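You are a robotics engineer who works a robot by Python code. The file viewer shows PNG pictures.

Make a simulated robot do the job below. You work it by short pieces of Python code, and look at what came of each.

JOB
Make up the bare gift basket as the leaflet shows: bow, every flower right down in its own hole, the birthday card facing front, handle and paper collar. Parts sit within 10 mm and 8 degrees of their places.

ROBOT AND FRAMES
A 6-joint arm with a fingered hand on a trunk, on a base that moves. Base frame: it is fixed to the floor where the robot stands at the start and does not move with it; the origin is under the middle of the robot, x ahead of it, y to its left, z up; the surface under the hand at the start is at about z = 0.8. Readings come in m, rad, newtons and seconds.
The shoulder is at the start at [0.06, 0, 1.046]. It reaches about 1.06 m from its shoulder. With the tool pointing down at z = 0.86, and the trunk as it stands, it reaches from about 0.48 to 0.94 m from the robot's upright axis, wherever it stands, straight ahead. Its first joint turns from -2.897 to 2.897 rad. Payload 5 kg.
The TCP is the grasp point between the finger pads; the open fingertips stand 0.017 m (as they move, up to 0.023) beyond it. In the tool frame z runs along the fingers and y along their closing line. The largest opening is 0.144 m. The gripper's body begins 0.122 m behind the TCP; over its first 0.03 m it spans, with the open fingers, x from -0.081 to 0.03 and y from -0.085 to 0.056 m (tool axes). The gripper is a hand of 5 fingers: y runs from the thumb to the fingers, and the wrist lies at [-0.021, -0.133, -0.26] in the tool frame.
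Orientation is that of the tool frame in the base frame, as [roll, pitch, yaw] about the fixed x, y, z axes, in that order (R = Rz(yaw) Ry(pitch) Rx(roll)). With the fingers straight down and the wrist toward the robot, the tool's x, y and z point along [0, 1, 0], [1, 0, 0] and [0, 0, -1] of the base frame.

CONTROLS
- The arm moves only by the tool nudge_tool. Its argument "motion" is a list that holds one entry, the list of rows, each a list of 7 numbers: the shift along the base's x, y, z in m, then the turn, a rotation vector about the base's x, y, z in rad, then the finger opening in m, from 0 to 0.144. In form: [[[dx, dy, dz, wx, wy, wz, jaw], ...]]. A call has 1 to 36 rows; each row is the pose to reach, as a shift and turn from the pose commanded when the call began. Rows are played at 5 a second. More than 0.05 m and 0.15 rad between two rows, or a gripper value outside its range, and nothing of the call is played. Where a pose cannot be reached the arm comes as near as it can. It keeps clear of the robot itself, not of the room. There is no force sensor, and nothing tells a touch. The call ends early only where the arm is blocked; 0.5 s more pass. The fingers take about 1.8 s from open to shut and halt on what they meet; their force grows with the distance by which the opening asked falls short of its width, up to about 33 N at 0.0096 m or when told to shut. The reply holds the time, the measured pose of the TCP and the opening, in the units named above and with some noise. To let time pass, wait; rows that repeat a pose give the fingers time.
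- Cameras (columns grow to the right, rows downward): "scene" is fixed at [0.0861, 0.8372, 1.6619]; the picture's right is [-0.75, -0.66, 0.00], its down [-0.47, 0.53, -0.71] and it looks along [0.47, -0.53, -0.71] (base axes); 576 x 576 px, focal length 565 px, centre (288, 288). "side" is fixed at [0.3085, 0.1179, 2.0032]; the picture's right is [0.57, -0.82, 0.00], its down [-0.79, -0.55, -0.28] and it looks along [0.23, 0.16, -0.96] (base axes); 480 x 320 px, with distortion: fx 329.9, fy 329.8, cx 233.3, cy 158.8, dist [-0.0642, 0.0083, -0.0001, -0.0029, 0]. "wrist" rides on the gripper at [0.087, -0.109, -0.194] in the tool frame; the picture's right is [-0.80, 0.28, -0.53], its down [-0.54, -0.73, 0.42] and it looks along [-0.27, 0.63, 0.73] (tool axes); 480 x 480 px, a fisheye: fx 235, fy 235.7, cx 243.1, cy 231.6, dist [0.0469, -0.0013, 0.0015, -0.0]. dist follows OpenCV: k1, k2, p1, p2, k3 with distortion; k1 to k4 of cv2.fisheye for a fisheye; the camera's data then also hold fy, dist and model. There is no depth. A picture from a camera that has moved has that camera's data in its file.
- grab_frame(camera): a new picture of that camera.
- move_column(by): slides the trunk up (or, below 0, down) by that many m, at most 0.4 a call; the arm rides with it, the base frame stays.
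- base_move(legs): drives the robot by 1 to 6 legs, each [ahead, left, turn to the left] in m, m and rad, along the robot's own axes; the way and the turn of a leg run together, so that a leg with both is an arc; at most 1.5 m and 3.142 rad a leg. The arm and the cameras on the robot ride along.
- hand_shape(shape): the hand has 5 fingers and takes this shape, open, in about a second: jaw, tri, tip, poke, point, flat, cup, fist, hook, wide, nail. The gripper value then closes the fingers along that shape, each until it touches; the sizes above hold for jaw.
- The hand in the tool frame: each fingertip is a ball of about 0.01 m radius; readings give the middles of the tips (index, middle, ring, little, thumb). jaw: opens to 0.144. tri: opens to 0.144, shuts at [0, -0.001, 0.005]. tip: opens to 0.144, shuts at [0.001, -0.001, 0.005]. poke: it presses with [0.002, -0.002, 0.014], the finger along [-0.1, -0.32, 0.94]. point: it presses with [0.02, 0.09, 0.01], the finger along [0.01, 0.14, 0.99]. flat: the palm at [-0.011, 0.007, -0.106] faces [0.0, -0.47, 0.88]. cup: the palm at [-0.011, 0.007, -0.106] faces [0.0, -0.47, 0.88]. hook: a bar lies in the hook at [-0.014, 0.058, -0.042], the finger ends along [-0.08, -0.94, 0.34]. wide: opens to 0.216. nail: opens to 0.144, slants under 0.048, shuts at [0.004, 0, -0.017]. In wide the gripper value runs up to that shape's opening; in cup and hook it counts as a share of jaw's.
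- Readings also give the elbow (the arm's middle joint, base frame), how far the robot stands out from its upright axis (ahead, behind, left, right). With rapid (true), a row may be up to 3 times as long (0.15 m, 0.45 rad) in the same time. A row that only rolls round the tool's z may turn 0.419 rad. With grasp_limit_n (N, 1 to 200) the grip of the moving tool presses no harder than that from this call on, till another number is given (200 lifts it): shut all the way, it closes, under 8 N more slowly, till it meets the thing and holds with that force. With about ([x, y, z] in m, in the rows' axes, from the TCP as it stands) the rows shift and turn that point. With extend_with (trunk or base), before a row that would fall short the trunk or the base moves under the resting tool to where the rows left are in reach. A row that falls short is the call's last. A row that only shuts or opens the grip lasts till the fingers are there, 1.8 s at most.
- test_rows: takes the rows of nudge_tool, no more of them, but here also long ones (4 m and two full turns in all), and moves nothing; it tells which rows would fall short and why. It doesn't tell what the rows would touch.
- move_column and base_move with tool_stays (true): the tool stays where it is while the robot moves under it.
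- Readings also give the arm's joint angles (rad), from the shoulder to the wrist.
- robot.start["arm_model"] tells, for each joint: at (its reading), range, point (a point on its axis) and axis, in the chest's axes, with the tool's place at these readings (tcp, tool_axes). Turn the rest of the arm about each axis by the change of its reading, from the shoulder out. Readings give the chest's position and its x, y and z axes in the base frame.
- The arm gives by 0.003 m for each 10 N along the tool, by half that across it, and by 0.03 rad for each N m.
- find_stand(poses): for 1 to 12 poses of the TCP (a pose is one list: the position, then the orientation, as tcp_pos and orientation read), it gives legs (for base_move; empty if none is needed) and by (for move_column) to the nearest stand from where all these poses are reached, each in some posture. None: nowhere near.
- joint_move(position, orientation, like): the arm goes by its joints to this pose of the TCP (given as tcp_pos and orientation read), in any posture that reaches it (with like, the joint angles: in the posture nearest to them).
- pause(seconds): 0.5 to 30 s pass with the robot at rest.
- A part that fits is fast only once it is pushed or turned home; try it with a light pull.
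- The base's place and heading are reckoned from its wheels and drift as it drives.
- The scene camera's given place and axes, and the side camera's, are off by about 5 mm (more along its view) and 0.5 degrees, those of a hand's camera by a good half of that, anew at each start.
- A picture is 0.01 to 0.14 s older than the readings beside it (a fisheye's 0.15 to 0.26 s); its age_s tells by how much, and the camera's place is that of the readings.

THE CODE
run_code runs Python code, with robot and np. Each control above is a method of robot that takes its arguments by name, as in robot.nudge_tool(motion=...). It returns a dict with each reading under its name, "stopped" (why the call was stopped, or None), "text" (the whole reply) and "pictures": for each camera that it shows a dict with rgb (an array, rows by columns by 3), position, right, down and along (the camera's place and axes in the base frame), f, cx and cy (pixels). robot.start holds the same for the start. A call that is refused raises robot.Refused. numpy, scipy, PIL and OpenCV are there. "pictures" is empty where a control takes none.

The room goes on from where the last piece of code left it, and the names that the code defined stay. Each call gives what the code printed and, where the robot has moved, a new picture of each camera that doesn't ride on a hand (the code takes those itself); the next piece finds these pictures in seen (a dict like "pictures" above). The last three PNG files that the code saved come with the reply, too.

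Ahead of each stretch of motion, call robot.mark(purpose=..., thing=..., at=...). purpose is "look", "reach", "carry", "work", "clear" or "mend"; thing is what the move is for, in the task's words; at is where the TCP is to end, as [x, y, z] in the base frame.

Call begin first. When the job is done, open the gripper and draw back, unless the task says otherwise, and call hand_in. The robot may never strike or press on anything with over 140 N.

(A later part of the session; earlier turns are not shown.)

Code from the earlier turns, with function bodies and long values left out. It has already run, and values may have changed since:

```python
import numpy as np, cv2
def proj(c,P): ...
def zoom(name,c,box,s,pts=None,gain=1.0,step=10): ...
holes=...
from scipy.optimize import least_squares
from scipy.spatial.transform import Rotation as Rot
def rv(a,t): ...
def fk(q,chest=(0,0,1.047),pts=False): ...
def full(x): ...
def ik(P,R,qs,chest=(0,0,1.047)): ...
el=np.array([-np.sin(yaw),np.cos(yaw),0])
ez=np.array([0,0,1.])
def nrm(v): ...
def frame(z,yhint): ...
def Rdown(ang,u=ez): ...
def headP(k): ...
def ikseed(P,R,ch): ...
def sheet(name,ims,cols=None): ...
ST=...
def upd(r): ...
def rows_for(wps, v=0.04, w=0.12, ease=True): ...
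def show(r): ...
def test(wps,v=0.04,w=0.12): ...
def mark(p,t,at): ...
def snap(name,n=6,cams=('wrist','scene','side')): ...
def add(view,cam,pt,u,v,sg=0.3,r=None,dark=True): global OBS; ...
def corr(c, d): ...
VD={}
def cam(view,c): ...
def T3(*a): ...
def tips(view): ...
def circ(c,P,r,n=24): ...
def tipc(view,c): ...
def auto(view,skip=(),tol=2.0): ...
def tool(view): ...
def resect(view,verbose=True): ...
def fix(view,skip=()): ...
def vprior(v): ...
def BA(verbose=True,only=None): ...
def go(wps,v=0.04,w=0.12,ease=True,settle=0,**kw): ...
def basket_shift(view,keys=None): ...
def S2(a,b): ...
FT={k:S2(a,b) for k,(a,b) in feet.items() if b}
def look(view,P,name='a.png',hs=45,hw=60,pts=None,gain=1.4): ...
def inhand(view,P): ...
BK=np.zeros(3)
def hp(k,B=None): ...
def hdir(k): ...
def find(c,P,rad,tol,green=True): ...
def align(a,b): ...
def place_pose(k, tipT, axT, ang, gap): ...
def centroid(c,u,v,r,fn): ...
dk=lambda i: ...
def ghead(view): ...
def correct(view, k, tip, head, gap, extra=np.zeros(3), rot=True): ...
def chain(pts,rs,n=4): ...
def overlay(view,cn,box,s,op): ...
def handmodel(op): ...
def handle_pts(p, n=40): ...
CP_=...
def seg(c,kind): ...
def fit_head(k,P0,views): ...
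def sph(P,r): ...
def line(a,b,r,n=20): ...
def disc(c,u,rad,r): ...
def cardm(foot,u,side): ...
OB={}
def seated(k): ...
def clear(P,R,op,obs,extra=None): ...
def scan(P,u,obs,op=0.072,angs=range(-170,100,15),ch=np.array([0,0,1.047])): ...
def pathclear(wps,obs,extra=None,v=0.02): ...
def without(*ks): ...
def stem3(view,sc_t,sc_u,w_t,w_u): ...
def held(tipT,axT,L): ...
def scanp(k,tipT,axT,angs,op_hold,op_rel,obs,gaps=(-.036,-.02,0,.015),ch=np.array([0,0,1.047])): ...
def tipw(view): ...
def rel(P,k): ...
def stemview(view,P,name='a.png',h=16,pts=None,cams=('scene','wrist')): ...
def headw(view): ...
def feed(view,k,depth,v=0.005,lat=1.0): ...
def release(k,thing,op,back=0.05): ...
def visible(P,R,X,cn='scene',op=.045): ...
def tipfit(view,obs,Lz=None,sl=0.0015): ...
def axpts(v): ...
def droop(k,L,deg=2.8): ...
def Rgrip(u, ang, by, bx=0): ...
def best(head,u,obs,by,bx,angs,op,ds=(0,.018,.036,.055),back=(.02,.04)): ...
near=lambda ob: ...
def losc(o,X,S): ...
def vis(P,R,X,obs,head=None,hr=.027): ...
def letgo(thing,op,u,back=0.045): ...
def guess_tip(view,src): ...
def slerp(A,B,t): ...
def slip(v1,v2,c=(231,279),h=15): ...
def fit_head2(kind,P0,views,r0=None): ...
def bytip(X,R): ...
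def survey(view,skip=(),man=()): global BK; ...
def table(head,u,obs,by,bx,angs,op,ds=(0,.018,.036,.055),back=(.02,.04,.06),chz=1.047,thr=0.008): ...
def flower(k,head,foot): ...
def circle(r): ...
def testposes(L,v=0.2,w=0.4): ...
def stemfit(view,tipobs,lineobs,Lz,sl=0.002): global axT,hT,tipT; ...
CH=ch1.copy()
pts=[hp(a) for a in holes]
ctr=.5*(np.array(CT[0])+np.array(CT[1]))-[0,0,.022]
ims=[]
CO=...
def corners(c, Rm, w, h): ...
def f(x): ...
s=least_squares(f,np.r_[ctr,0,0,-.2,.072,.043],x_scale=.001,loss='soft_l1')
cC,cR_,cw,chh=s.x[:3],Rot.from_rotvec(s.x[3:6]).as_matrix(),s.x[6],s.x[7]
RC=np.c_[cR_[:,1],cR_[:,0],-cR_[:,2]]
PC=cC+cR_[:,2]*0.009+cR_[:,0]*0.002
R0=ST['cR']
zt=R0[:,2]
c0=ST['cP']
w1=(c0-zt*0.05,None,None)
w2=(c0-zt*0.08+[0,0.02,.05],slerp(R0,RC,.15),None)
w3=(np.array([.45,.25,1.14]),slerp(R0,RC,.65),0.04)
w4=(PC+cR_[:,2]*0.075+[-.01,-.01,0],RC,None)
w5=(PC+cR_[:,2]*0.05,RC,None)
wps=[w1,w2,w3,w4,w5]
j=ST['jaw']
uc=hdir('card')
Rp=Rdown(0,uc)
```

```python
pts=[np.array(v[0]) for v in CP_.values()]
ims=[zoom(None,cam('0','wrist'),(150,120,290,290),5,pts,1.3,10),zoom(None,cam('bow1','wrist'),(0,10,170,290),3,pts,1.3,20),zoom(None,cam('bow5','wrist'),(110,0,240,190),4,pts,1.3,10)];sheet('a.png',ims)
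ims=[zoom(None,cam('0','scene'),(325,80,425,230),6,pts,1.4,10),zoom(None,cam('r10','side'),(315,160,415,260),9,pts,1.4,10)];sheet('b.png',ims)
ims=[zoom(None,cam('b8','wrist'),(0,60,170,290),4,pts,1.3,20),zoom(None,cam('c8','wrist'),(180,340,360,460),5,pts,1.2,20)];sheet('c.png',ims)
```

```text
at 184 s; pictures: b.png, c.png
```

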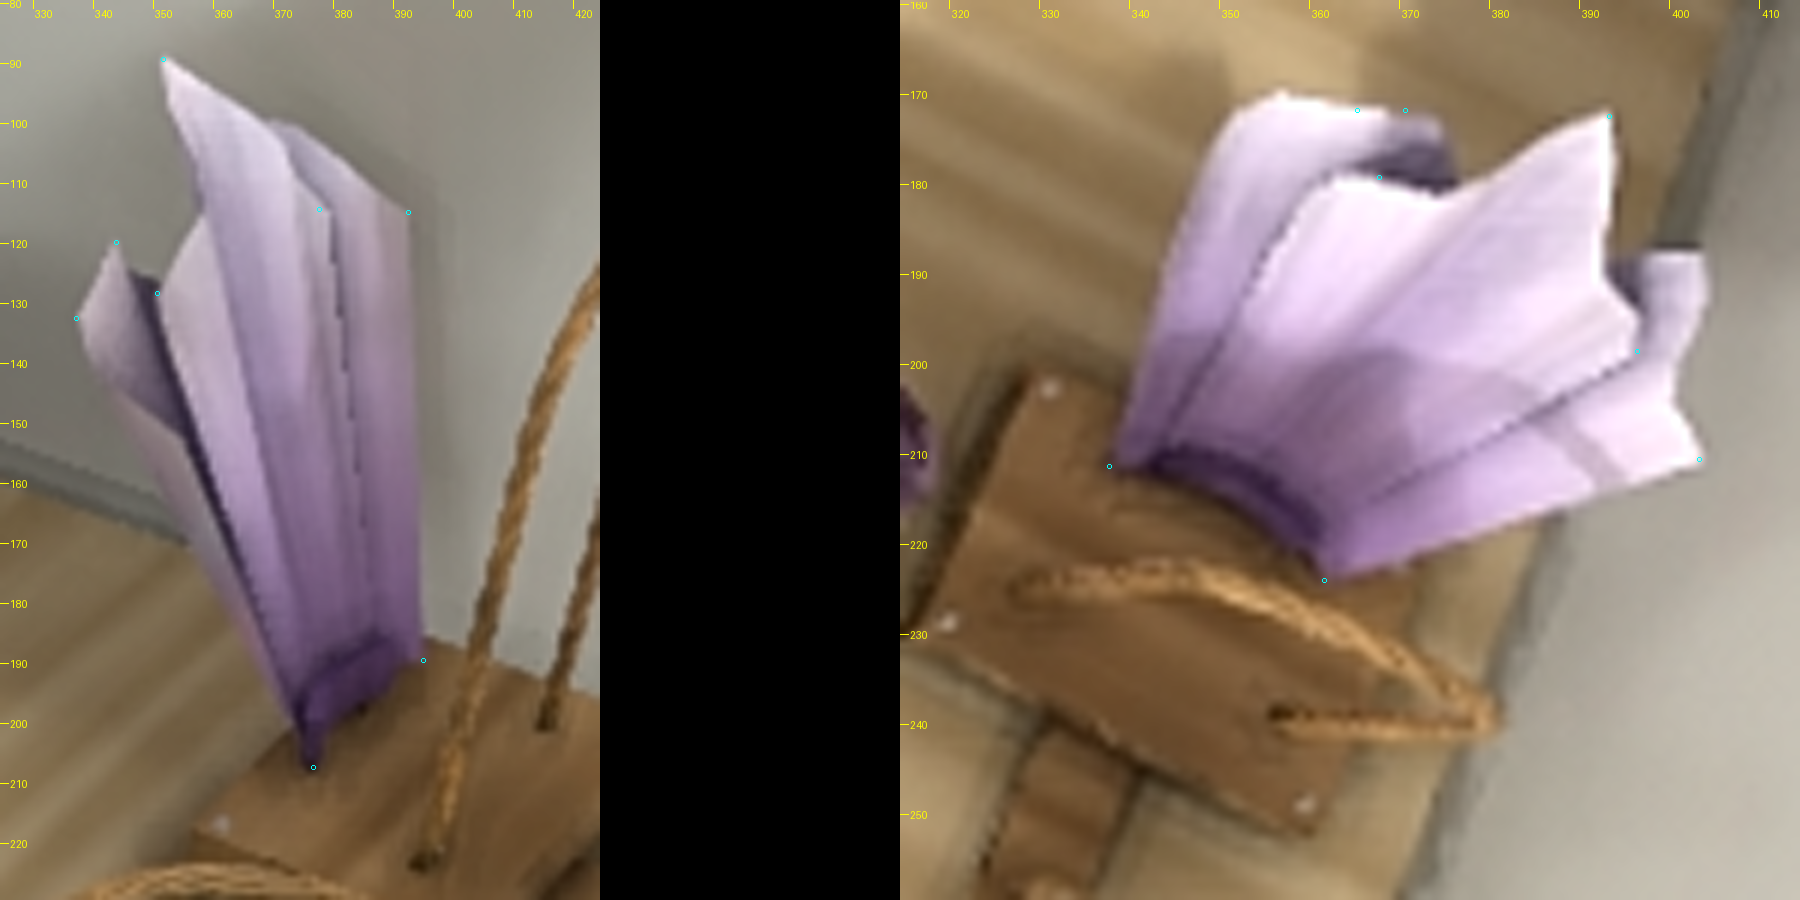

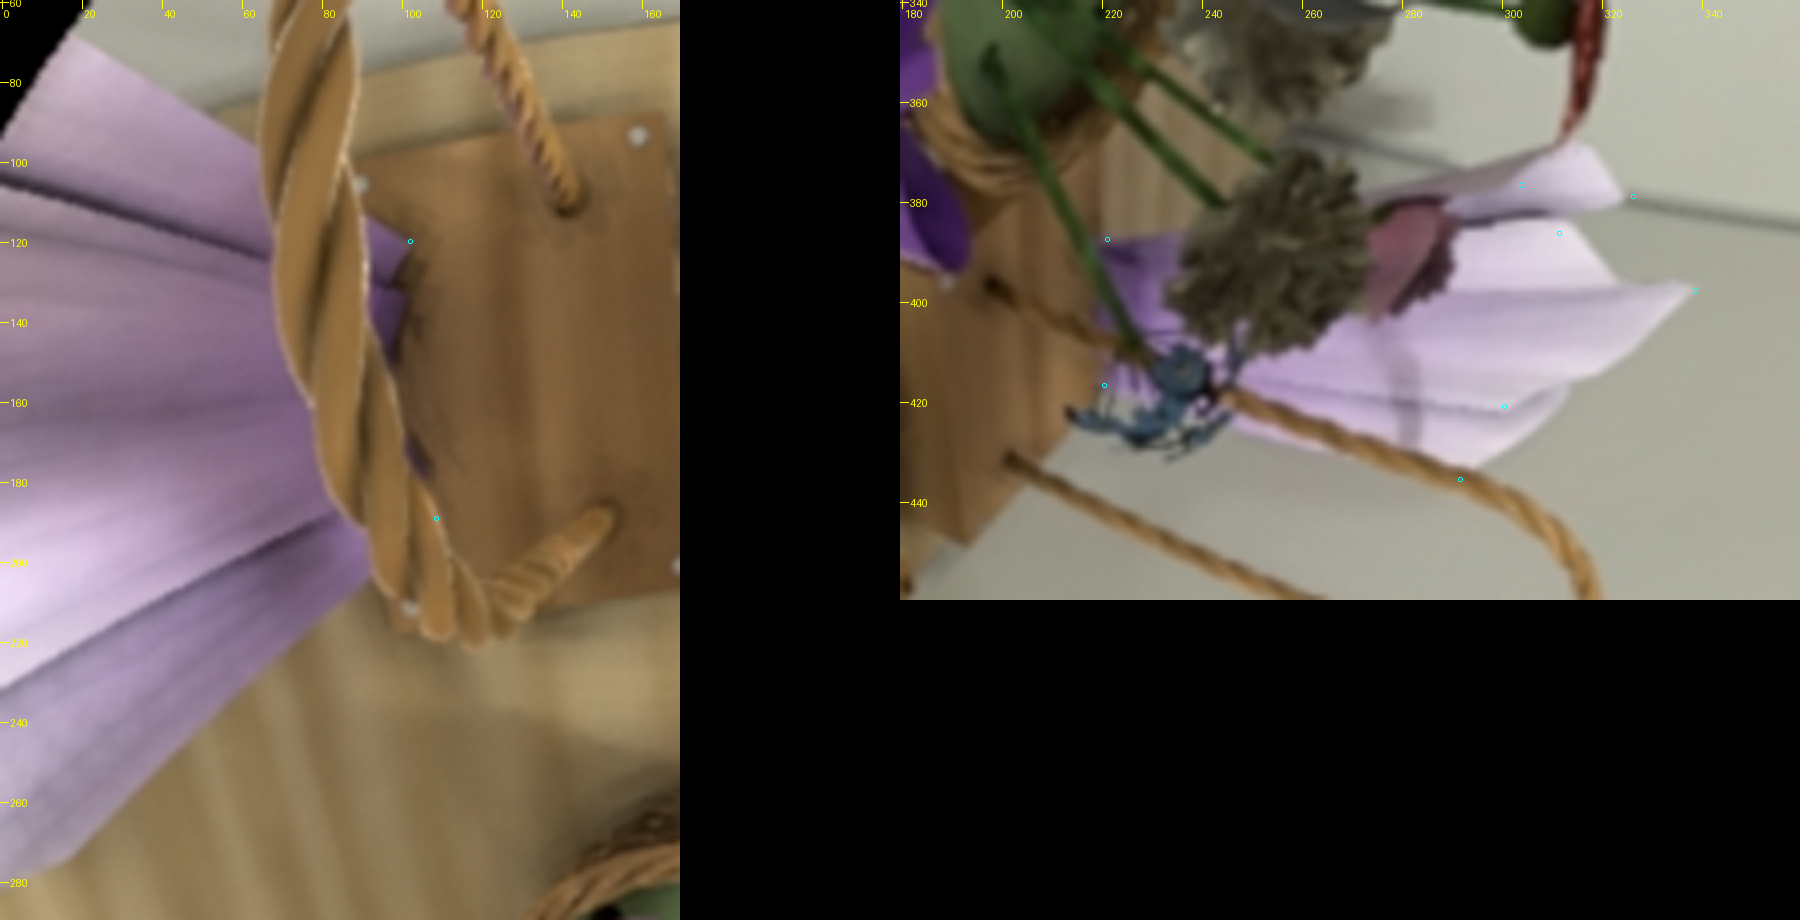

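```python
def q_(P,R,ch):
    q,e=ikseed(P,R,np.array(ch,float));return '%s e%.0f'%(q.round(2)[[0,1,3,4,5,6]],e*1000)
for cz in(.951,1.04,1.15):
    ch=[0,0,cz];print('chest',cz)
    print('  card pick',q_(PC,RC,ch))
    for g in(-.047,.02,.08): print('  card place',g,q_(hp('card')+uc*(0.256+g),Rp,ch))
    for P in([.572,-.155,1.075],[.572,-.155,1.2],[.58,.085,1.30],[.58,.085,1.11]): print('  handle',P,q_(np.array(P),Rdown(0),ch))
    Rl=Rgrip(ez,0,0,0);Rl=rv(el,np.radians(22))@Rl
    for P in([.745,-.139,1.055],[.745,-.139,1.17],[.70,.1,1.17],[.70,.1,1.10]): print('  collar',P,q_(np.array(P),Rl,ch))
print(Rl)
```

```text
chest 0.951
  card pick [-0.82  0.17  1.44 -0.96  1.37  0.77] e0
  card place -0.047 [-0.87  0.2   1.55 -1.4   1.67  0.18] e0
  card place 0.02 [-0.93  0.29  1.3  -1.47  1.86  0.  ] e0
  card place 0.08 [-0.97  0.42  1.01 -1.57  2.05 -0.2 ] e0
  handle [0.572, -0.155, 1.075] [ 0.47 -0.06  1.66  0.07  1.2  -1.04] e0
  handle [0.572, -0.155, 1.2] [ 0.47  0.02  1.25 -0.11  1.58 -1.05] e0
  handle [0.58, 0.085, 1.3] [-0.12  0.1   0.88 -0.58  1.83 -0.58] e0
  handle [0.58, 0.085, 1.11] [-0.12 -0.15  1.66 -0.31  1.15 -0.32] e0
  collar [0.745, -0.139, 1.055] [ 0.24  0.93  0.21 -0.65  2.14 -1.08] e15
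  collar [0.745, -0.139, 1.17] [ 0.25  0.79  0.21 -0.67  2.19 -1.09] e64
  collar [0.7, 0.1, 1.17] [-0.12  0.76  0.21 -0.87  2.35 -0.88] e28
  collar [0.7, 0.1, 1.1] [-0.12  0.71  0.46 -0.73  2.12 -0.73] e0
chest 1.04
  card pick [-0.82  0.19  1.64 -0.95  1.15  0.98] e0
  card place -0.047 [-0.87  0.25  1.71 -1.37  1.5   0.41] e0
  card place 0.02 [-0.93  0.3   1.5  -1.4   1.67  0.25] e0
  card place 0.08 [-0.97  0.38  1.28 -1.46  1.84  0.09] e0
  handle [0.572, -0.155, 1.075] [ 0.47 -0.05  1.86  0.22  0.97 -1.08] e0
  handle [0.572, -0.155, 1.2] [ 0.47 -0.05  1.56  0.02  1.3  -1.04] e0
  handle [0.58, 0.085, 1.3] [-0.12 -0.07  1.32 -0.42  1.47 -0.43] e0
  handle [0.58, 0.085, 1.11] [-0.12 -0.16  1.89 -0.23  0.89 -0.24] e0
  collar [0.745, -0.139, 1.055] [ 0.24  0.79  0.67 -0.44  1.73 -0.9 ] e0
  collar [0.745, -0.139, 1.17] [ 0.24  0.9   0.21 -0.65  2.16 -1.09] e25
  collar [0.7, 0.1, 1.17] [-0.12  0.64  0.63 -0.65  1.97 -0.65] e0
  collar [0.7, 0.1, 1.1] [-0.12  0.54  0.96 -0.5   1.65 -0.5 ] e0
chest 1.15
  card pick [-0.82  0.27  1.81 -1.01  0.92  1.26] e0
  card place -0.047 [-0.87  0.37  1.83 -1.39  1.33  0.69] e0
  card place 0.02 [-0.93  0.39  1.67 -1.37  1.48  0.53] e0
  card place 0.08 [-0.97  0.42  1.49 -1.39  1.63  0.39] e0
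  handle [0.572, -0.155, 1.075] [ 0.47  0.04  2.05  0.46  0.69 -1.22] e0
  handle [0.572, -0.155, 1.2] [ 0.47 -0.06  1.83  0.19  1.01 -1.07] e0
  handle [0.58, 0.085, 1.3] [-0.12 -0.15  1.69 -0.3   1.13 -0.31] e0
  handle [0.58, 0.085, 1.11] [-0.12 -0.1   2.1  -0.14  0.57 -0.16] e0
  collar [0.745, -0.139, 1.055] [ 0.24  0.76  0.99 -0.28  1.36 -0.78] e0
  collar [0.745, -0.139, 1.17] [ 0.24  0.8   0.65 -0.45  1.75 -0.91] e0
  collar [0.7, 0.1, 1.17] [-0.12  0.52  1.09 -0.44  1.51 -0.44] e0
  collar [0.7, 0.1, 1.1] [-0.12  0.53  1.25 -0.36  1.3  -0.37] e0
[[-0.1253  0.9199 -0.3717]
 [ 0.9921  0.1162 -0.047 ]
 [-0.     -0.3746 -0.9272]]
at 184 s; pictures: none, as the robot has not moved
```

```python
Pw=PC+cR_[:,2]*0.06+[-.12,0,0]
w2=(c0-zt*0.08+[0,0.02,.05],slerp(R0,RC,.15),None);w3=(np.array([.40,.24,1.11]),slerp(R0,RC,.65),0.04);w4=(Pw,RC,None)
j=ST['jaw'];ST['jaw']=0.06
pathclear([w1,w2,w3,w4],without('red'));t=test([w1,w2,w3,w4]);ST['jaw']=j
print([clear(Pw+[d,0,0],RC,.04,OB) for d in(0,.04,.08,.1,.12)])
assert t['text'].startswith('every')
letgo('red flower',0.060,-zt)
mark('clear','red flower',w1[0]);go([w1],v=0.025,ease=False)
mark('reach','birthday card',PC);go([w2,w3,w4],v=0.04,w=0.14)
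P0=ST['P'].copy();ch0=np.array(ST['r']['chest position'])
r=robot.base_move(legs=[[0.12,0,0]]);upd(r);print(r['text'])
ST['cP']=ST['cP']+(ST['P']-P0);CH=np.array(r['chest position'])
snap('k1');look('k1',cC,pts=list(corners(cC,cR_,cw,chh)))
```

```text
min clearance 0.0135 carL at 0 / 38 [0.4189 0.0709 0.9725]
20 every row is in reach
fingertips at the last pose, as now bent (base frame): [[0.461, 0.384, 1.113], [0.458, 0.359, 1.111], [0.414, 0.338, 1.207], [0.409, 0.322, 1.214], [0.395, 0.385, 1.112]]
[(np.float64(0.07641637918316824), 'rcard'), (np.float64(0.052117026764027644), 'rcard'), (np.float64(0.03426940298495668), 'rcard'), (np.float64(0.034969608517444774), 'rcard'), (np.float64(0.040231187370522156), 'rcard')]
t 185.8 stop None tcp [0.4322 0.0693 0.957 ] dP [ 0.2177 -0.1646 -0.5813] dR [ 9.1817  4.5112 -0.5928] open 0.0591 q [0.098, -0.206, 0.0, 2.14, 0.494, 1.077, -2.848] ch 0.9509
t 186.7 stop None tcp [0.3976 0.0728 0.9929] dP [-1.4455 -0.1653 -2.1368] dR [ 6.2224 -0.9226 -1.2816] open 0.0591 q [0.096, -0.33, 0.0, 2.155, 0.415, 1.168, -2.787] ch 0.9508
t 191.2 stop None tcp [0.4286 0.3768 1.1159] dP [-0.8802 -0.7865 -1.35  ] dR [-1.4105 -0.9023 -1.8913] open 0.0419 q [-0.81, 0.18, 0.0, 1.286, -0.986, 1.525, 0.627] ch 0.9523
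clock: 192.8
tcp_pos: [0.5507, 0.3755, 1.1158]
orientation: [3.128, -0.054, 1.378]
opening: 0.0419
shape: tri
fingertips: [[0.0124, 0.0301, 0.0047], [-0.0131, 0.0302, 0.0061], [-0.0342, -0.0104, -0.0774], [-0.0522, -0.0114, -0.0882], [-0.0002, -0.0315, 0.0044]]
joint angles: [-0.81, 0.182, 0.0, 1.285, -0.986, 1.525, 0.625]
elbow: [0.1291, 0.0744, 1.2927]
trunk travel left (down, up): [-0.36, 0.23]
robot x, y, heading: [-0.0011, 0.0023, 0.003]
stands out: [0.632, 0.319, 0.495, 0.319]
chest position: [-0.0014, 0.0016, 0.9525]
chest axes: [[1.0, -0.0008, -0.0008], [0.0008, 1.0, -0.0014], [0.0008, 0.0014, 1.0]]
at 193 s; pictures: scene, side, a.png
```

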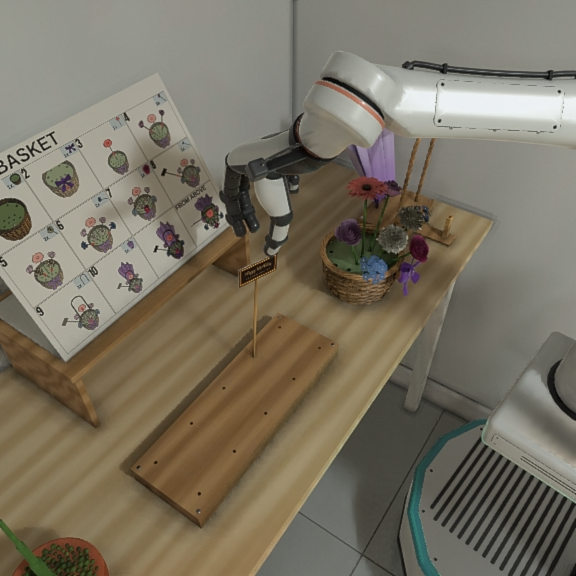

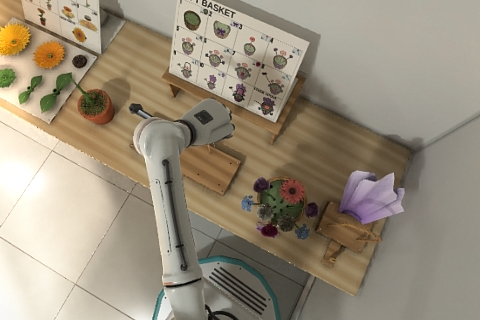

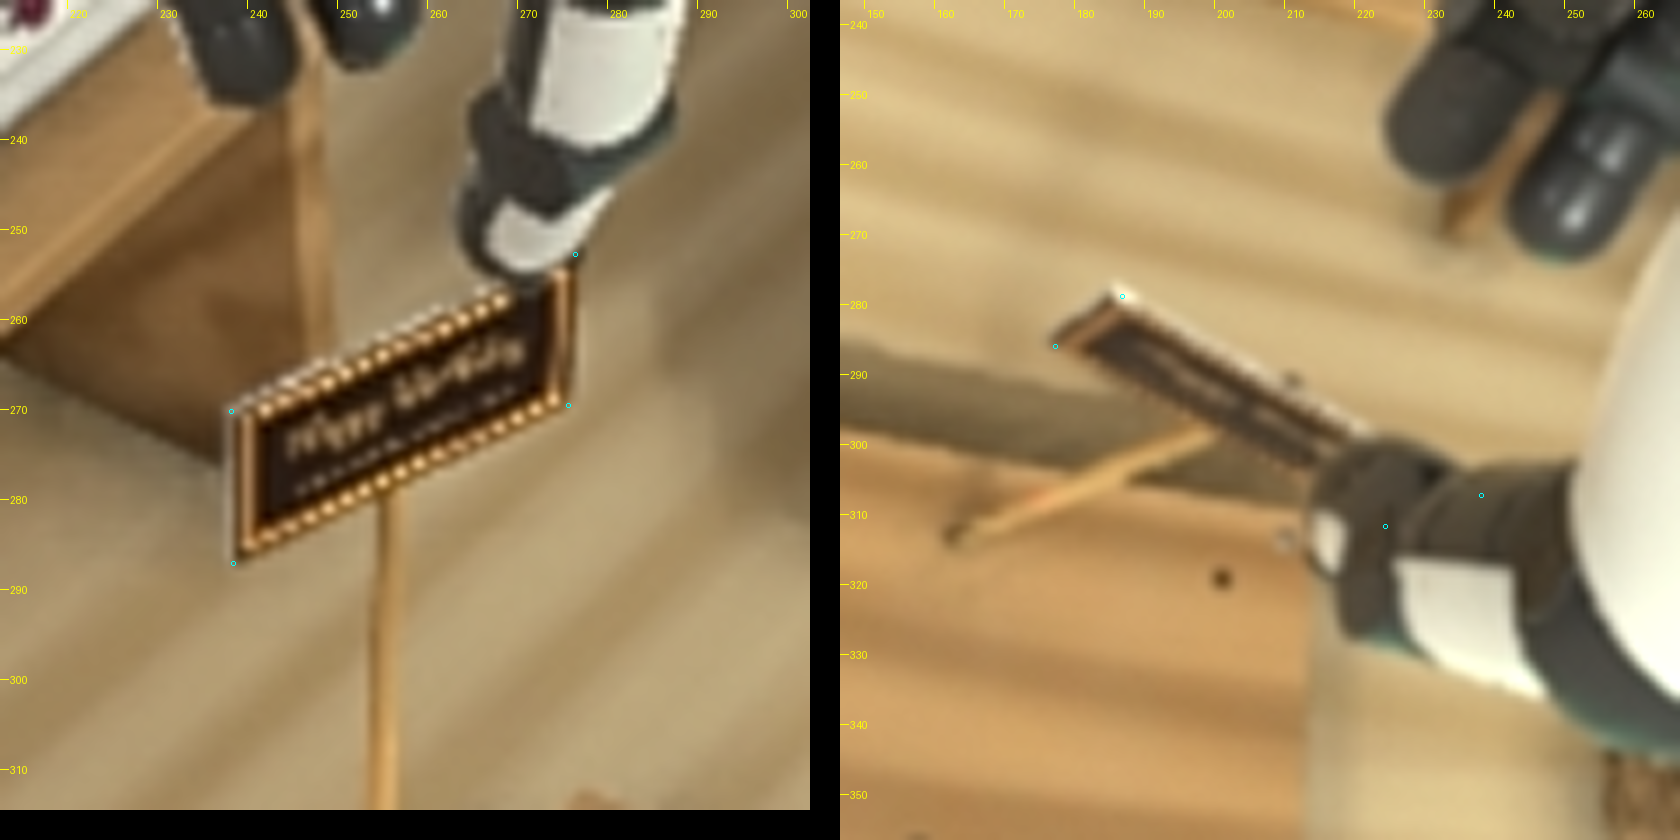

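```python
mark('reach','birthday card',PC)
go([(PC+[.0005,.0008,.0005],RC,0.03)],v=0.02,settle=1)
r=go([(None,None,0.0)],grasp_limit_n=12);print(r['fingertips'])
snap('k2');look('k2',cC,pts=list(corners(cC,cR_,cw,chh)))
```

```text
t 194.2 stop None tcp [0.5502 0.3823 1.0572] dP [-1.253   0.8243 -0.6477] dR [-1.4114 -0.9009 -3.8913] open 0.0329 q [-0.817, 0.171, 0.0, 1.443, -0.96, 1.372, 0.773] ch 0.9526
t 195.9 stop None tcp [0.5502 0.3822 1.0576] dP [-1.253   0.7243 -0.2477] dR [-1.4114 -0.9009 -3.8913] open 0.0001 q [-0.817, 0.171, 0.0, 1.443, -0.96, 1.372, 0.773] ch 0.9526
[[0.0125, 0.0072, 0.0062], [-0.0132, 0.007, 0.0053], [-0.0349, -0.0099, -0.0789], [-0.0522, -0.0109, -0.0881], [-0.0001, -0.0123, 0.0051]]
at 196 s; pictures: scene, side, a.png
```

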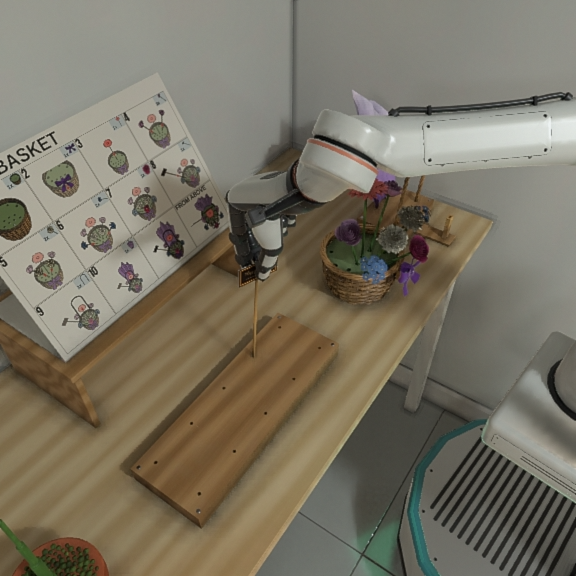

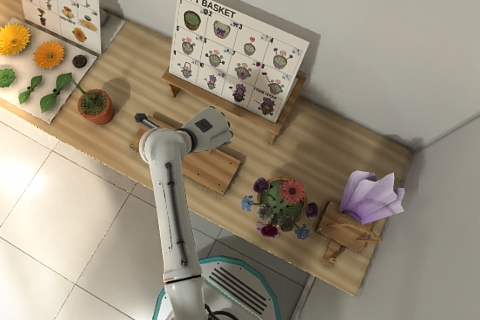

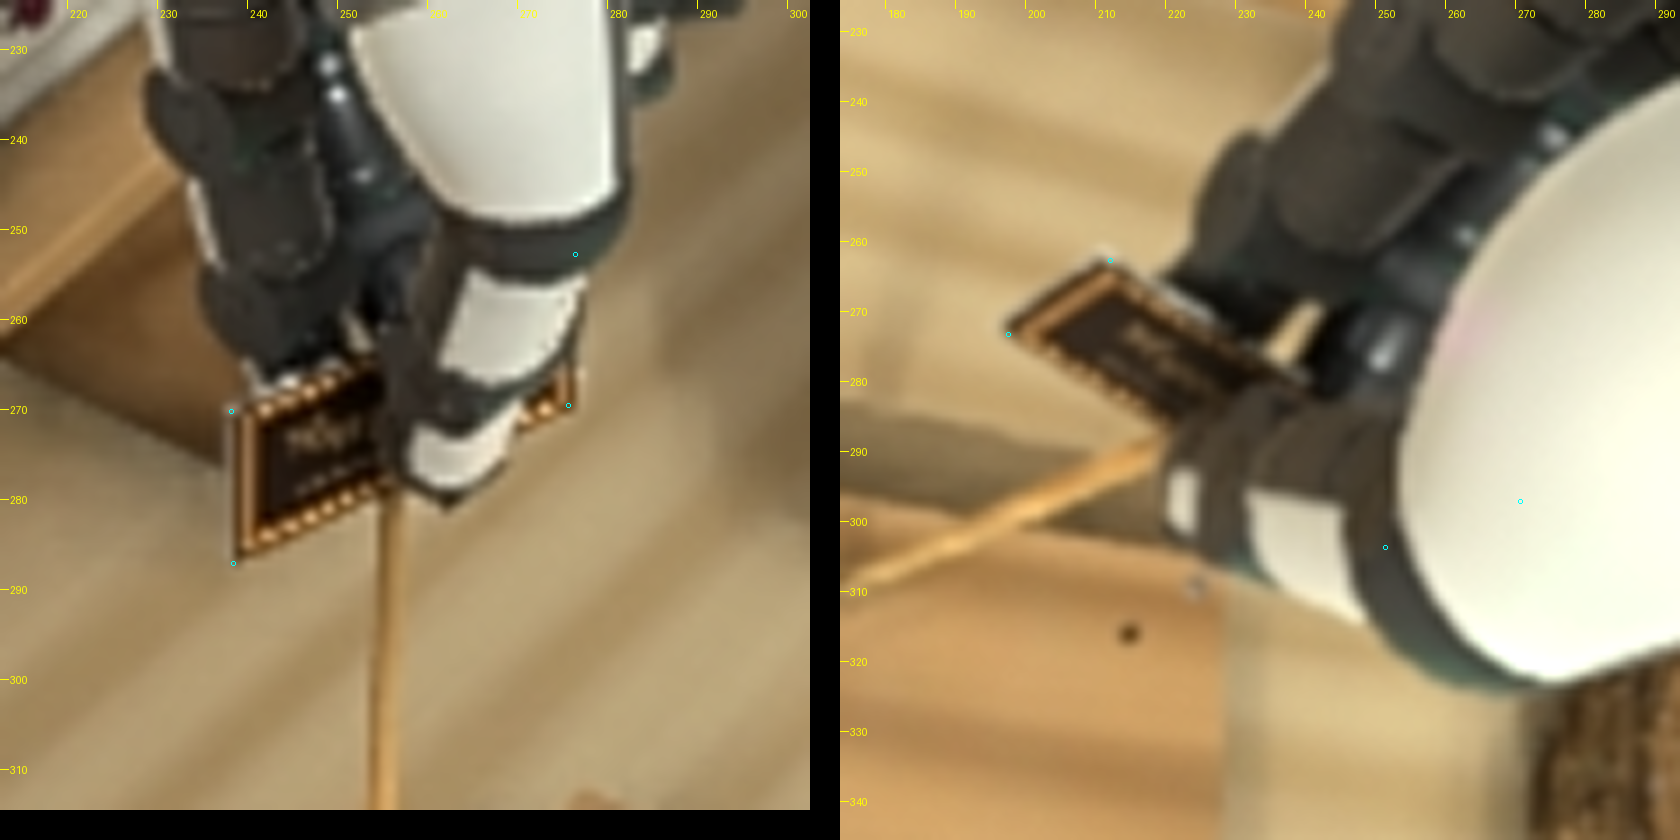

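```python
k='card';u=hdir(k)
hT=inhand('k2',cC+cR_[:,0]*0.004);tipT=guess_tip('k2','card');axT=nrm(hT-tipT);print(hT,tipT)
P0=ST['P'].copy();z0=ST['r']['chest position'][2]
mark('carry','birthday card',hp(k)+u*0.21)
r=robot.move_column(by=0.08);upd(r);show(r);CH=np.array(r['chest position']);ST['cP']=ST['cP']+[0,0,CH[2]-z0];print(ST['P']-ST['cP'])
snap('k3');slip('k2','k3',(212,275),12)
stemview('k3',tipw('k3'),h=24,pts=[tipw('k3')])
```

```text
[-0.0017  0.0031  0.0086] [0.0011 0.0052 0.2555]
t 197.4 stop None tcp [0.5492 0.3812 1.136 ] dP [-2.253  -0.2757 78.1523] dR [-1.0325  1.0599 -3.7821] open 0.0001 q [-0.817, 0.169, 0.0, 1.447, -0.958, 1.37, 0.773] ch 1.0315
[-0.0023 -0.0003 -0.0007]
head slip px [0.  0.5] 0.94
at 197 s; pictures: scene, side, a.png
```

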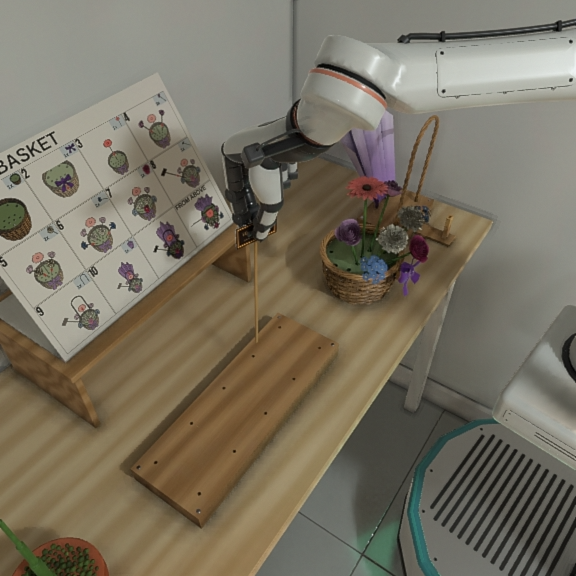

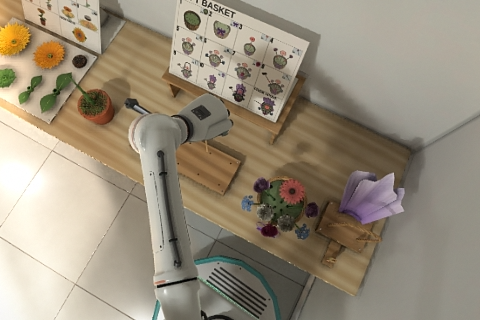

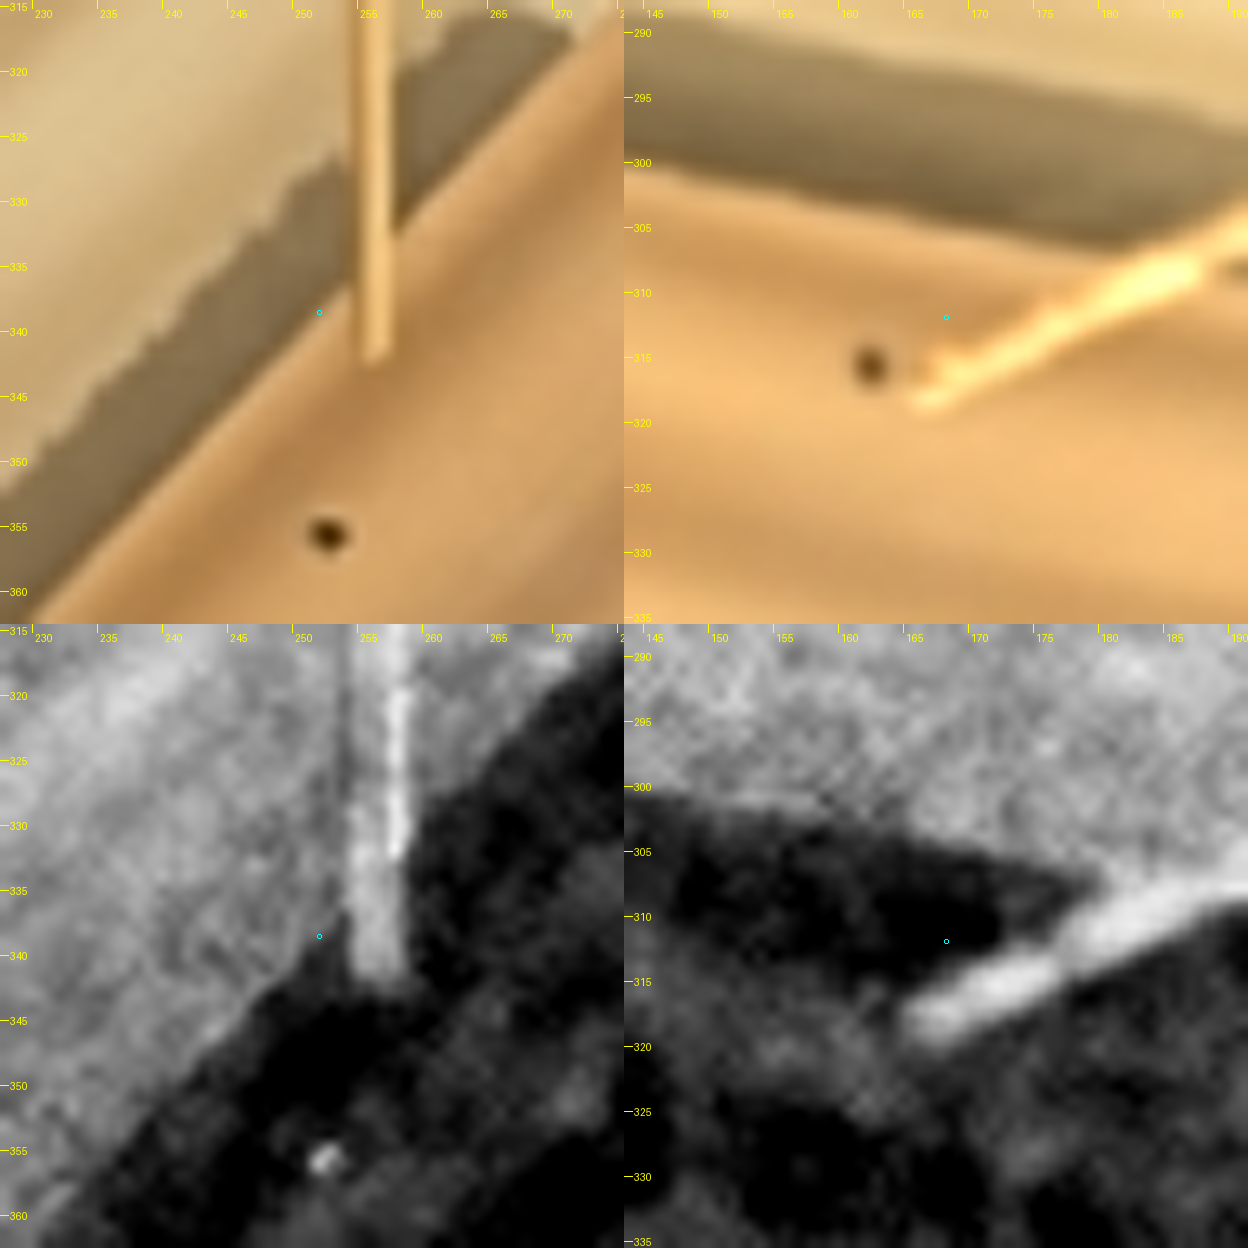

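```python
hT=np.array([-0.0012,0.001,0.0086])
tipT=tipfit('k3',{'scene':(256.2,342.0),'wrist':(166.4,318.0)},0.247,0.003);axT=nrm(hT-tipT);print(np.linalg.norm(tipT-hT))
OB.pop('rcard',None)
# basket pose now
man=[('side','hanL',(270.5,186.1)),('side','purL',(273.8,199.0)),('side','carL',(274.3,206.3)),('side','carR',(280.6,209.6)),('side','gerb',(280.8,201.7)),('side','purR',(286.9,205.8))]
BK=BK+[.002,0,0];survey('k3',man=man)
ims=[zoom(None,cam('k3',c),b,s,[hp(a) for a in holes],1.7,5) for c,b,s in(('side',(240,170,320,245),10),('scene',(315,215,425,310),8))];sheet('a.png',ims,2)
Ph,Rh=place_pose(k,tipT,axT,0,0.022);R0=ST['cR'];print(Ph,Rh)
X0=ST['cP']+R0@tipT;print(X0)
wps=[bytip([.548,.29,.925],slerp(R0,Rh,.45)),bytip(hp(k)+u*.075+[0,0,.006],Rh),(Ph,Rh,None)]
print([w[0] for w in wps])
for a in('rim','purL','bluL','leaf'): pathclear(wps,{a:OB[a]},held(tipT,axT,.24))
t=test(wps,v=0.025,w=0.06)
```

```text
tip inhand [ 0.0003 -0.0071  0.2538] res [ 1.1  0.2 -0.4 -1.1 -0.6] gap 171.9 lateral [  14.4  153.5 -126.1] mm
0.2453266486476684
survey k3 {'wrist': [], 'scene': ['colL'], 'side': ['hanL', 'purL', 'carL', 'carR', 'gerb', 'purR']} VD [0. 0. 0. 0. 0. 0.] basket mm [3.6 0.6] deg -0.7 rms px 0.09
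[0.5328 0.3075 1.0881] [[-0.1113  0.9912  0.0717]
 [ 0.7594  0.1314 -0.6372]
 [-0.641  -0.0165 -0.7673]]
[0.5507 0.3962 0.8833]
[array([0.5506, 0.3608, 1.1688]), array([0.5306, 0.3412, 1.1349]), array([0.5328, 0.3075, 1.0881])]
min clearance 0.0074 rim at 16 / 17 [0.5328 0.3075 1.0881]
min clearance 0.0248 purL at 16 / 17 [0.5328 0.3075 1.0881]
min clearance 0.0401 bluL at 16 / 17 [0.5328 0.3075 1.0881]
min clearance 0.1423 leaf at 0 / 17 [0.5513 0.3782 1.1418]
17 every row is in reach
fingertips at the last pose, as now bent (base frame): [[0.536, 0.315, 1.075], [0.539, 0.296, 1.092], [0.521, 0.339, 1.182], [0.522, 0.331, 1.199], [0.52, 0.304, 1.085]]
at 197 s; pictures: scene, side, a.png
```

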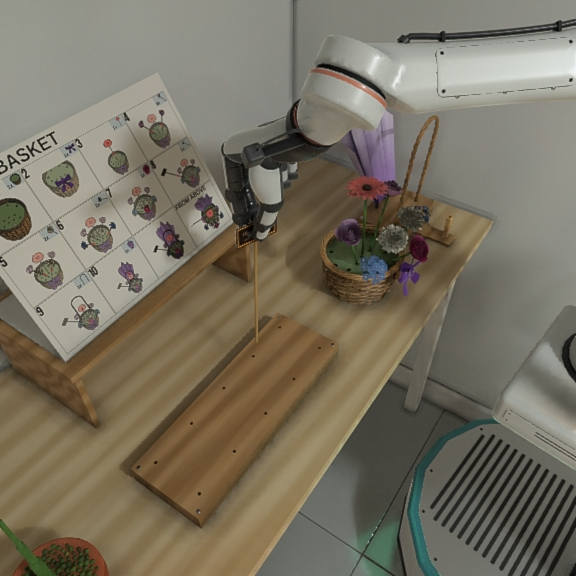

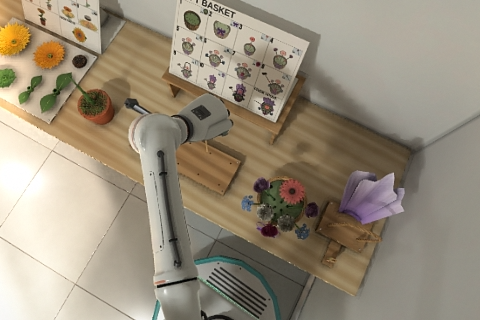

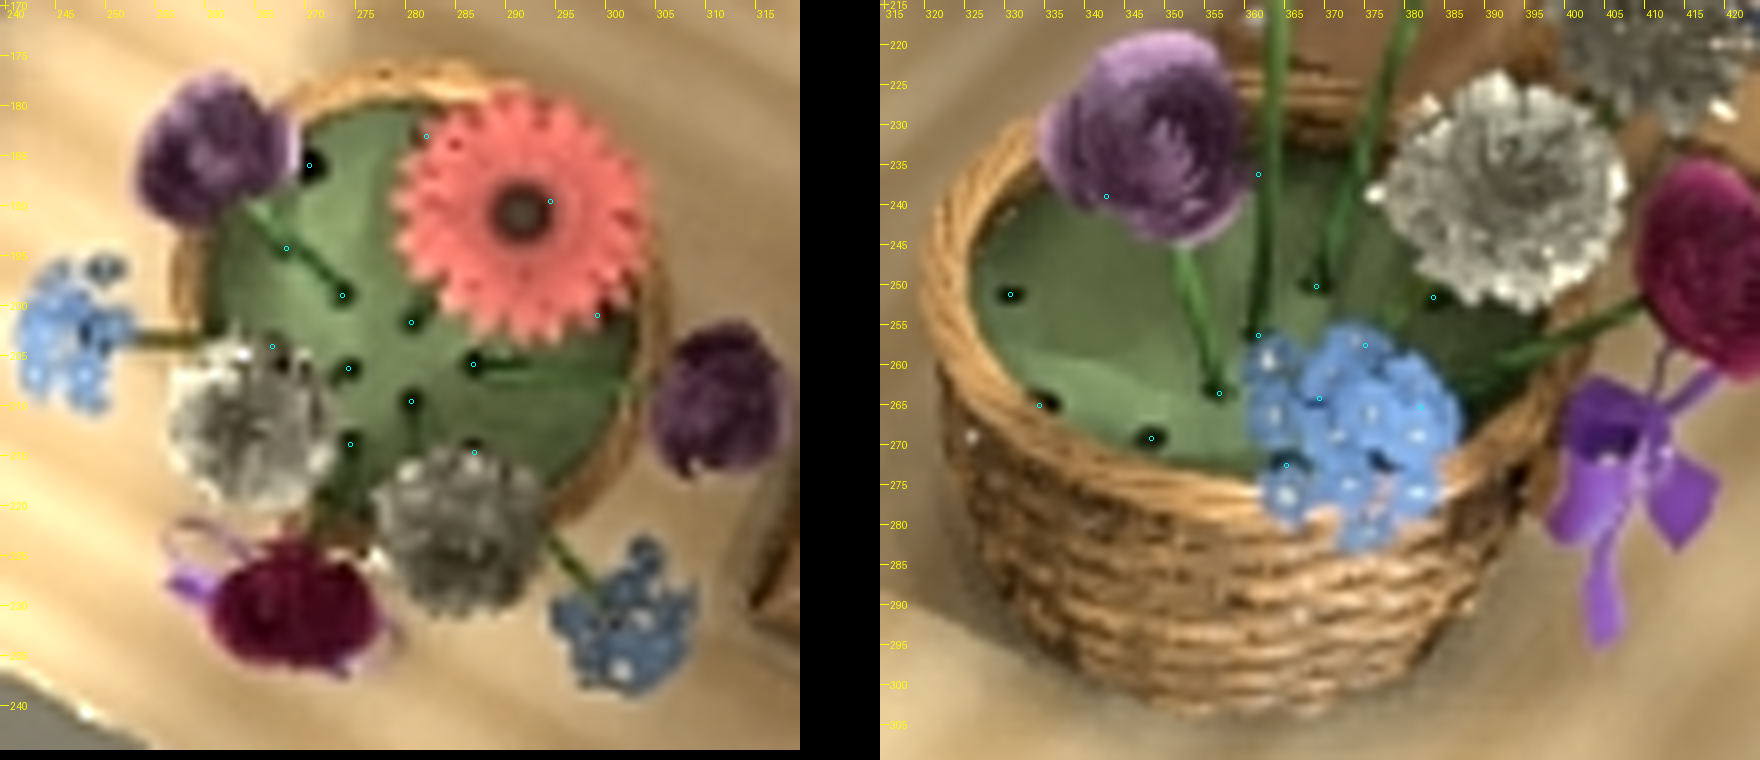

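```python
for a in('rim','bow','gerb','purL','purR','carL','carR','bluL','bluR'): OB[a][:,0]+=0.003
Ph,Rh=place_pose(k,tipT,axT,-1,0.024);Ph=Ph+[0,0,.002]
wps=[bytip([.548,.29,.925],slerp(R0,Rh,.45)),bytip(hp(k)+u*.075+[0,0,.008],Rh),(Ph,Rh,None)]
go(wps,v=0.02,w=0.06,settle=2)
snap('k4');slip('k3','k4',(212,275),12);survey('k4',skip=(k,))
def stem3(v,name='a.png',h=22):
    L_=list(np.linspace(tipw(v),headw(v),17));pts=[hp(a) for a in holes]+L_;ims=[]
    for c in('wrist','side','scene'):
        C=cam(v,c);uu,vv=proj(C,tipw(v)+hdir(k)*.01).round().astype(int);ims.append(zoom(None,C,(uu-h,vv-h,uu+h,vv+h),int(320/h),pts,1.6,5))
    sheet(name,ims)
    for a in holes: print(a,*[proj(cam(v,c),hp(a)).round(1) for c in('wrist','side','scene')])
    print('tip',*[proj(cam(v,c),tipw(v)).round(1) for c in('wrist','side','scene')],rel(tipw(v),k))
stem3('k4')
```

```text
t 201.6 stop None tcp [0.5305 0.3096 1.0912] dP [-2.2345  0.8161 -0.4344] dR [-3.5549  1.5344 -3.2543] open 0.0001 q [-0.939, 0.293, 0.0, 1.499, -1.435, 1.686, 0.26] ch 1.0315
head slip px [0. 0.] 0.94
survey k4 {'wrist': [], 'scene': [], 'side': []} VD [0. 0. 0. 0. 0. 0.] basket mm [3.6 0.6] deg -0.7 rms px None
gerb [173.5 328.9] [280.7 201.7] [361.9 256.4]
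purL [167.1 325.4] [273.8 199. ] [356.9 263.7]
purR [178.5 334.4] [286.9 205.9] [369.1 250.3]
carL [166.1 337. ] [274.4 206.4] [369.4 264.3]
carR [171.8 341. ] [280.6 209.7] [375.2 257.7]
bluL [158.3 334.7] [266.7 204.2] [365.4 272.7]
bluR [176.7 347.3] [286.9 214.8] [383.7 251.7]
red [164.6 348.6] [274.6 213.9] [382.1 265.4]
card [162.3 318.2] [268.1 194.3] [348.5 269.3]
hanL [167.  304.1] [270.4 186.1] [334.4 265.2]
hanR [190.3 325.8] [299.2 201.1] [361.8 236.3]
colL [179.7 299.7] [282.1 183.2] [330.8 251.3]
colR [189.2 309.7] [294.6 189.6] [342.8 239.1]
tip [166.3 317.7] [264.5 191.3] [345.7 266. ] gap 26.5 lateral [-1.8 -1.4  1. ] mm
at 202 s; pictures: scene, side, a.png
```

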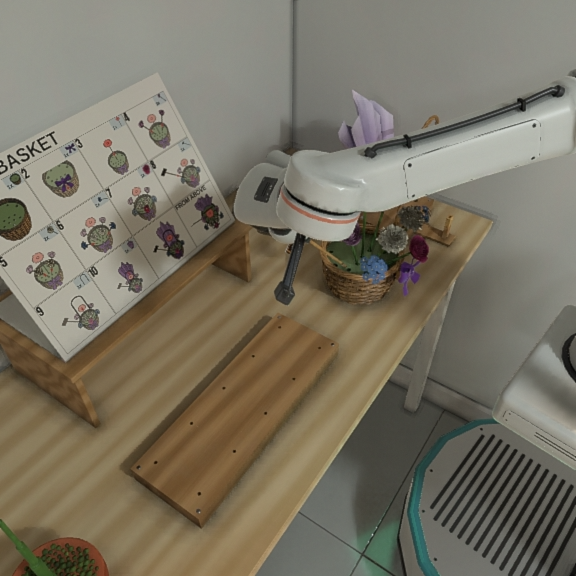

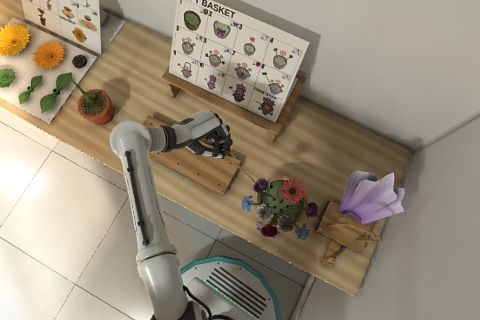

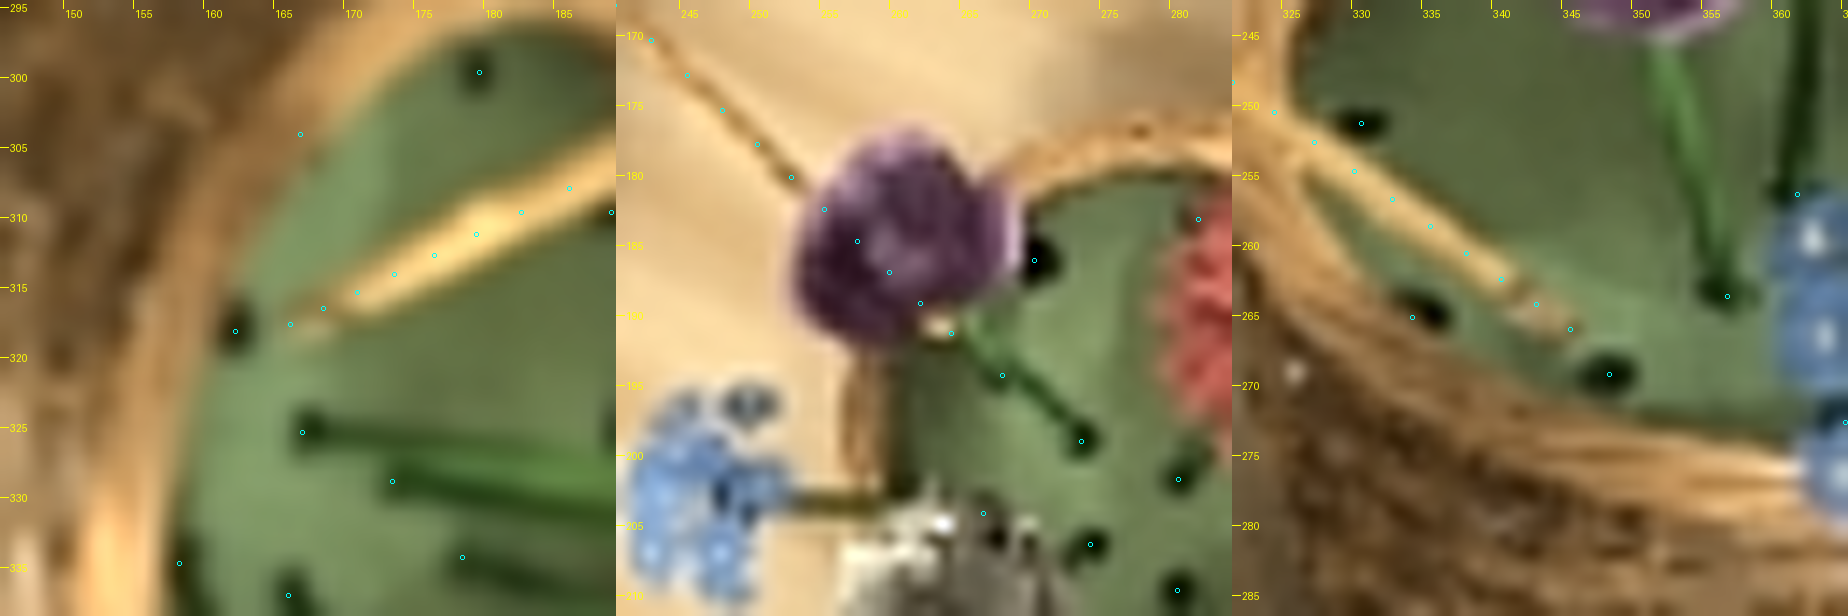

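```python
man=[('wrist','card',(162.0,317.9)),('wrist','colL',(179.4,299.6)),('wrist','purL',(167.2,325.3)),('scene','card',(348.3,269.3)),('scene','colL',(330.7,251.3)),('side','hanL',(270.5,186.1)),('side','purL',(273.8,199.0)),('side','carL',(274.3,206.3)),('side','carR',(280.6,209.6))]
survey('k4',man=man)
stemfit('k4',{'wrist':(166.6,318.0),'scene':(345.2,265.7),'side':(264.1,191.0)},{'scene':[(333,256.6),(327.5,252.3)],'side':[(248,175.1),(243,170.1)]},0.2455)
P,R=correct('k4',k,tipw('k4'),headw('k4'),0.004)
go([(P,R,None)],v=0.008,settle=2)
snap('k5');slip('k4','k5',(212,275),12);VD['k5']=VD['k4'];stem3('k5')
```

```text
survey k4 {'wrist': ['card', 'colL', 'purL'], 'scene': ['card', 'colL'], 'side': ['hanL', 'purL', 'carL', 'carR']} VD [ 0.2  0.1 -0.  -0.2  0.6  0.1] basket mm [3.7 0.7] deg -0.8 rms px 0.09
tip [ 0.0003 -0.0075  0.2512] head [-0.0015  0.0015  0.0072] L 0.2441 res [-0.2 -1.1  1.  -0.3 -0.   0.2 -0.7  0.2  0.3  0.6 -0.2  0.2  0.1  0.2] gap 29.1 lateral [-2.4 -1.8  1.3] mm
t 203.0 stop None tcp [0.5334 0.2944 1.0716] dP [-1.3217  0.2185  0.4531] dR [2.2625 2.6572 0.5231] open 0.0001 q [-0.922, 0.264, 0.0, 1.588, -1.417, 1.607, 0.332] ch 1.0315
head slip px [0. 0.] 0.99
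gerb [177.2 329.6] [280.7 201.7] [361.8 256.4]
purL [170.7 325.9] [273.8 199. ] [356.8 263.7]
purR [182.3 335.4] [286.8 205.9] [369.  250.3]
carL [169.6 338.1] [274.4 206.3] [369.3 264.3]
carR [175.4 342.3] [280.6 209.6] [375.1 257.7]
bluL [161.6 335.6] [266.7 204.1] [365.2 272.7]
bluR [180.4 348.9] [286.9 214.7] [383.6 251.8]
red [168.  350.3] [274.5 213.9] [382.  265.4]
card [165.8 318.2] [268.1 194.3] [348.4 269.3]
hanL [170.7 303.5] [270.4 186. ] [334.3 265.1]
hanR [194.4 326.6] [299.2 201. ] [361.8 236.3]
colL [183.7 299.1] [282.1 183.1] [330.7 251.3]
colR [193.3 309.7] [294.6 189.6] [342.8 239.1]
tip [166.5 317.7] [267.6 193.5] [347.5 268.7] gap 4.5 lateral [0.5 0.  0. ] mm
at 203 s; pictures: scene, side, a.png
```

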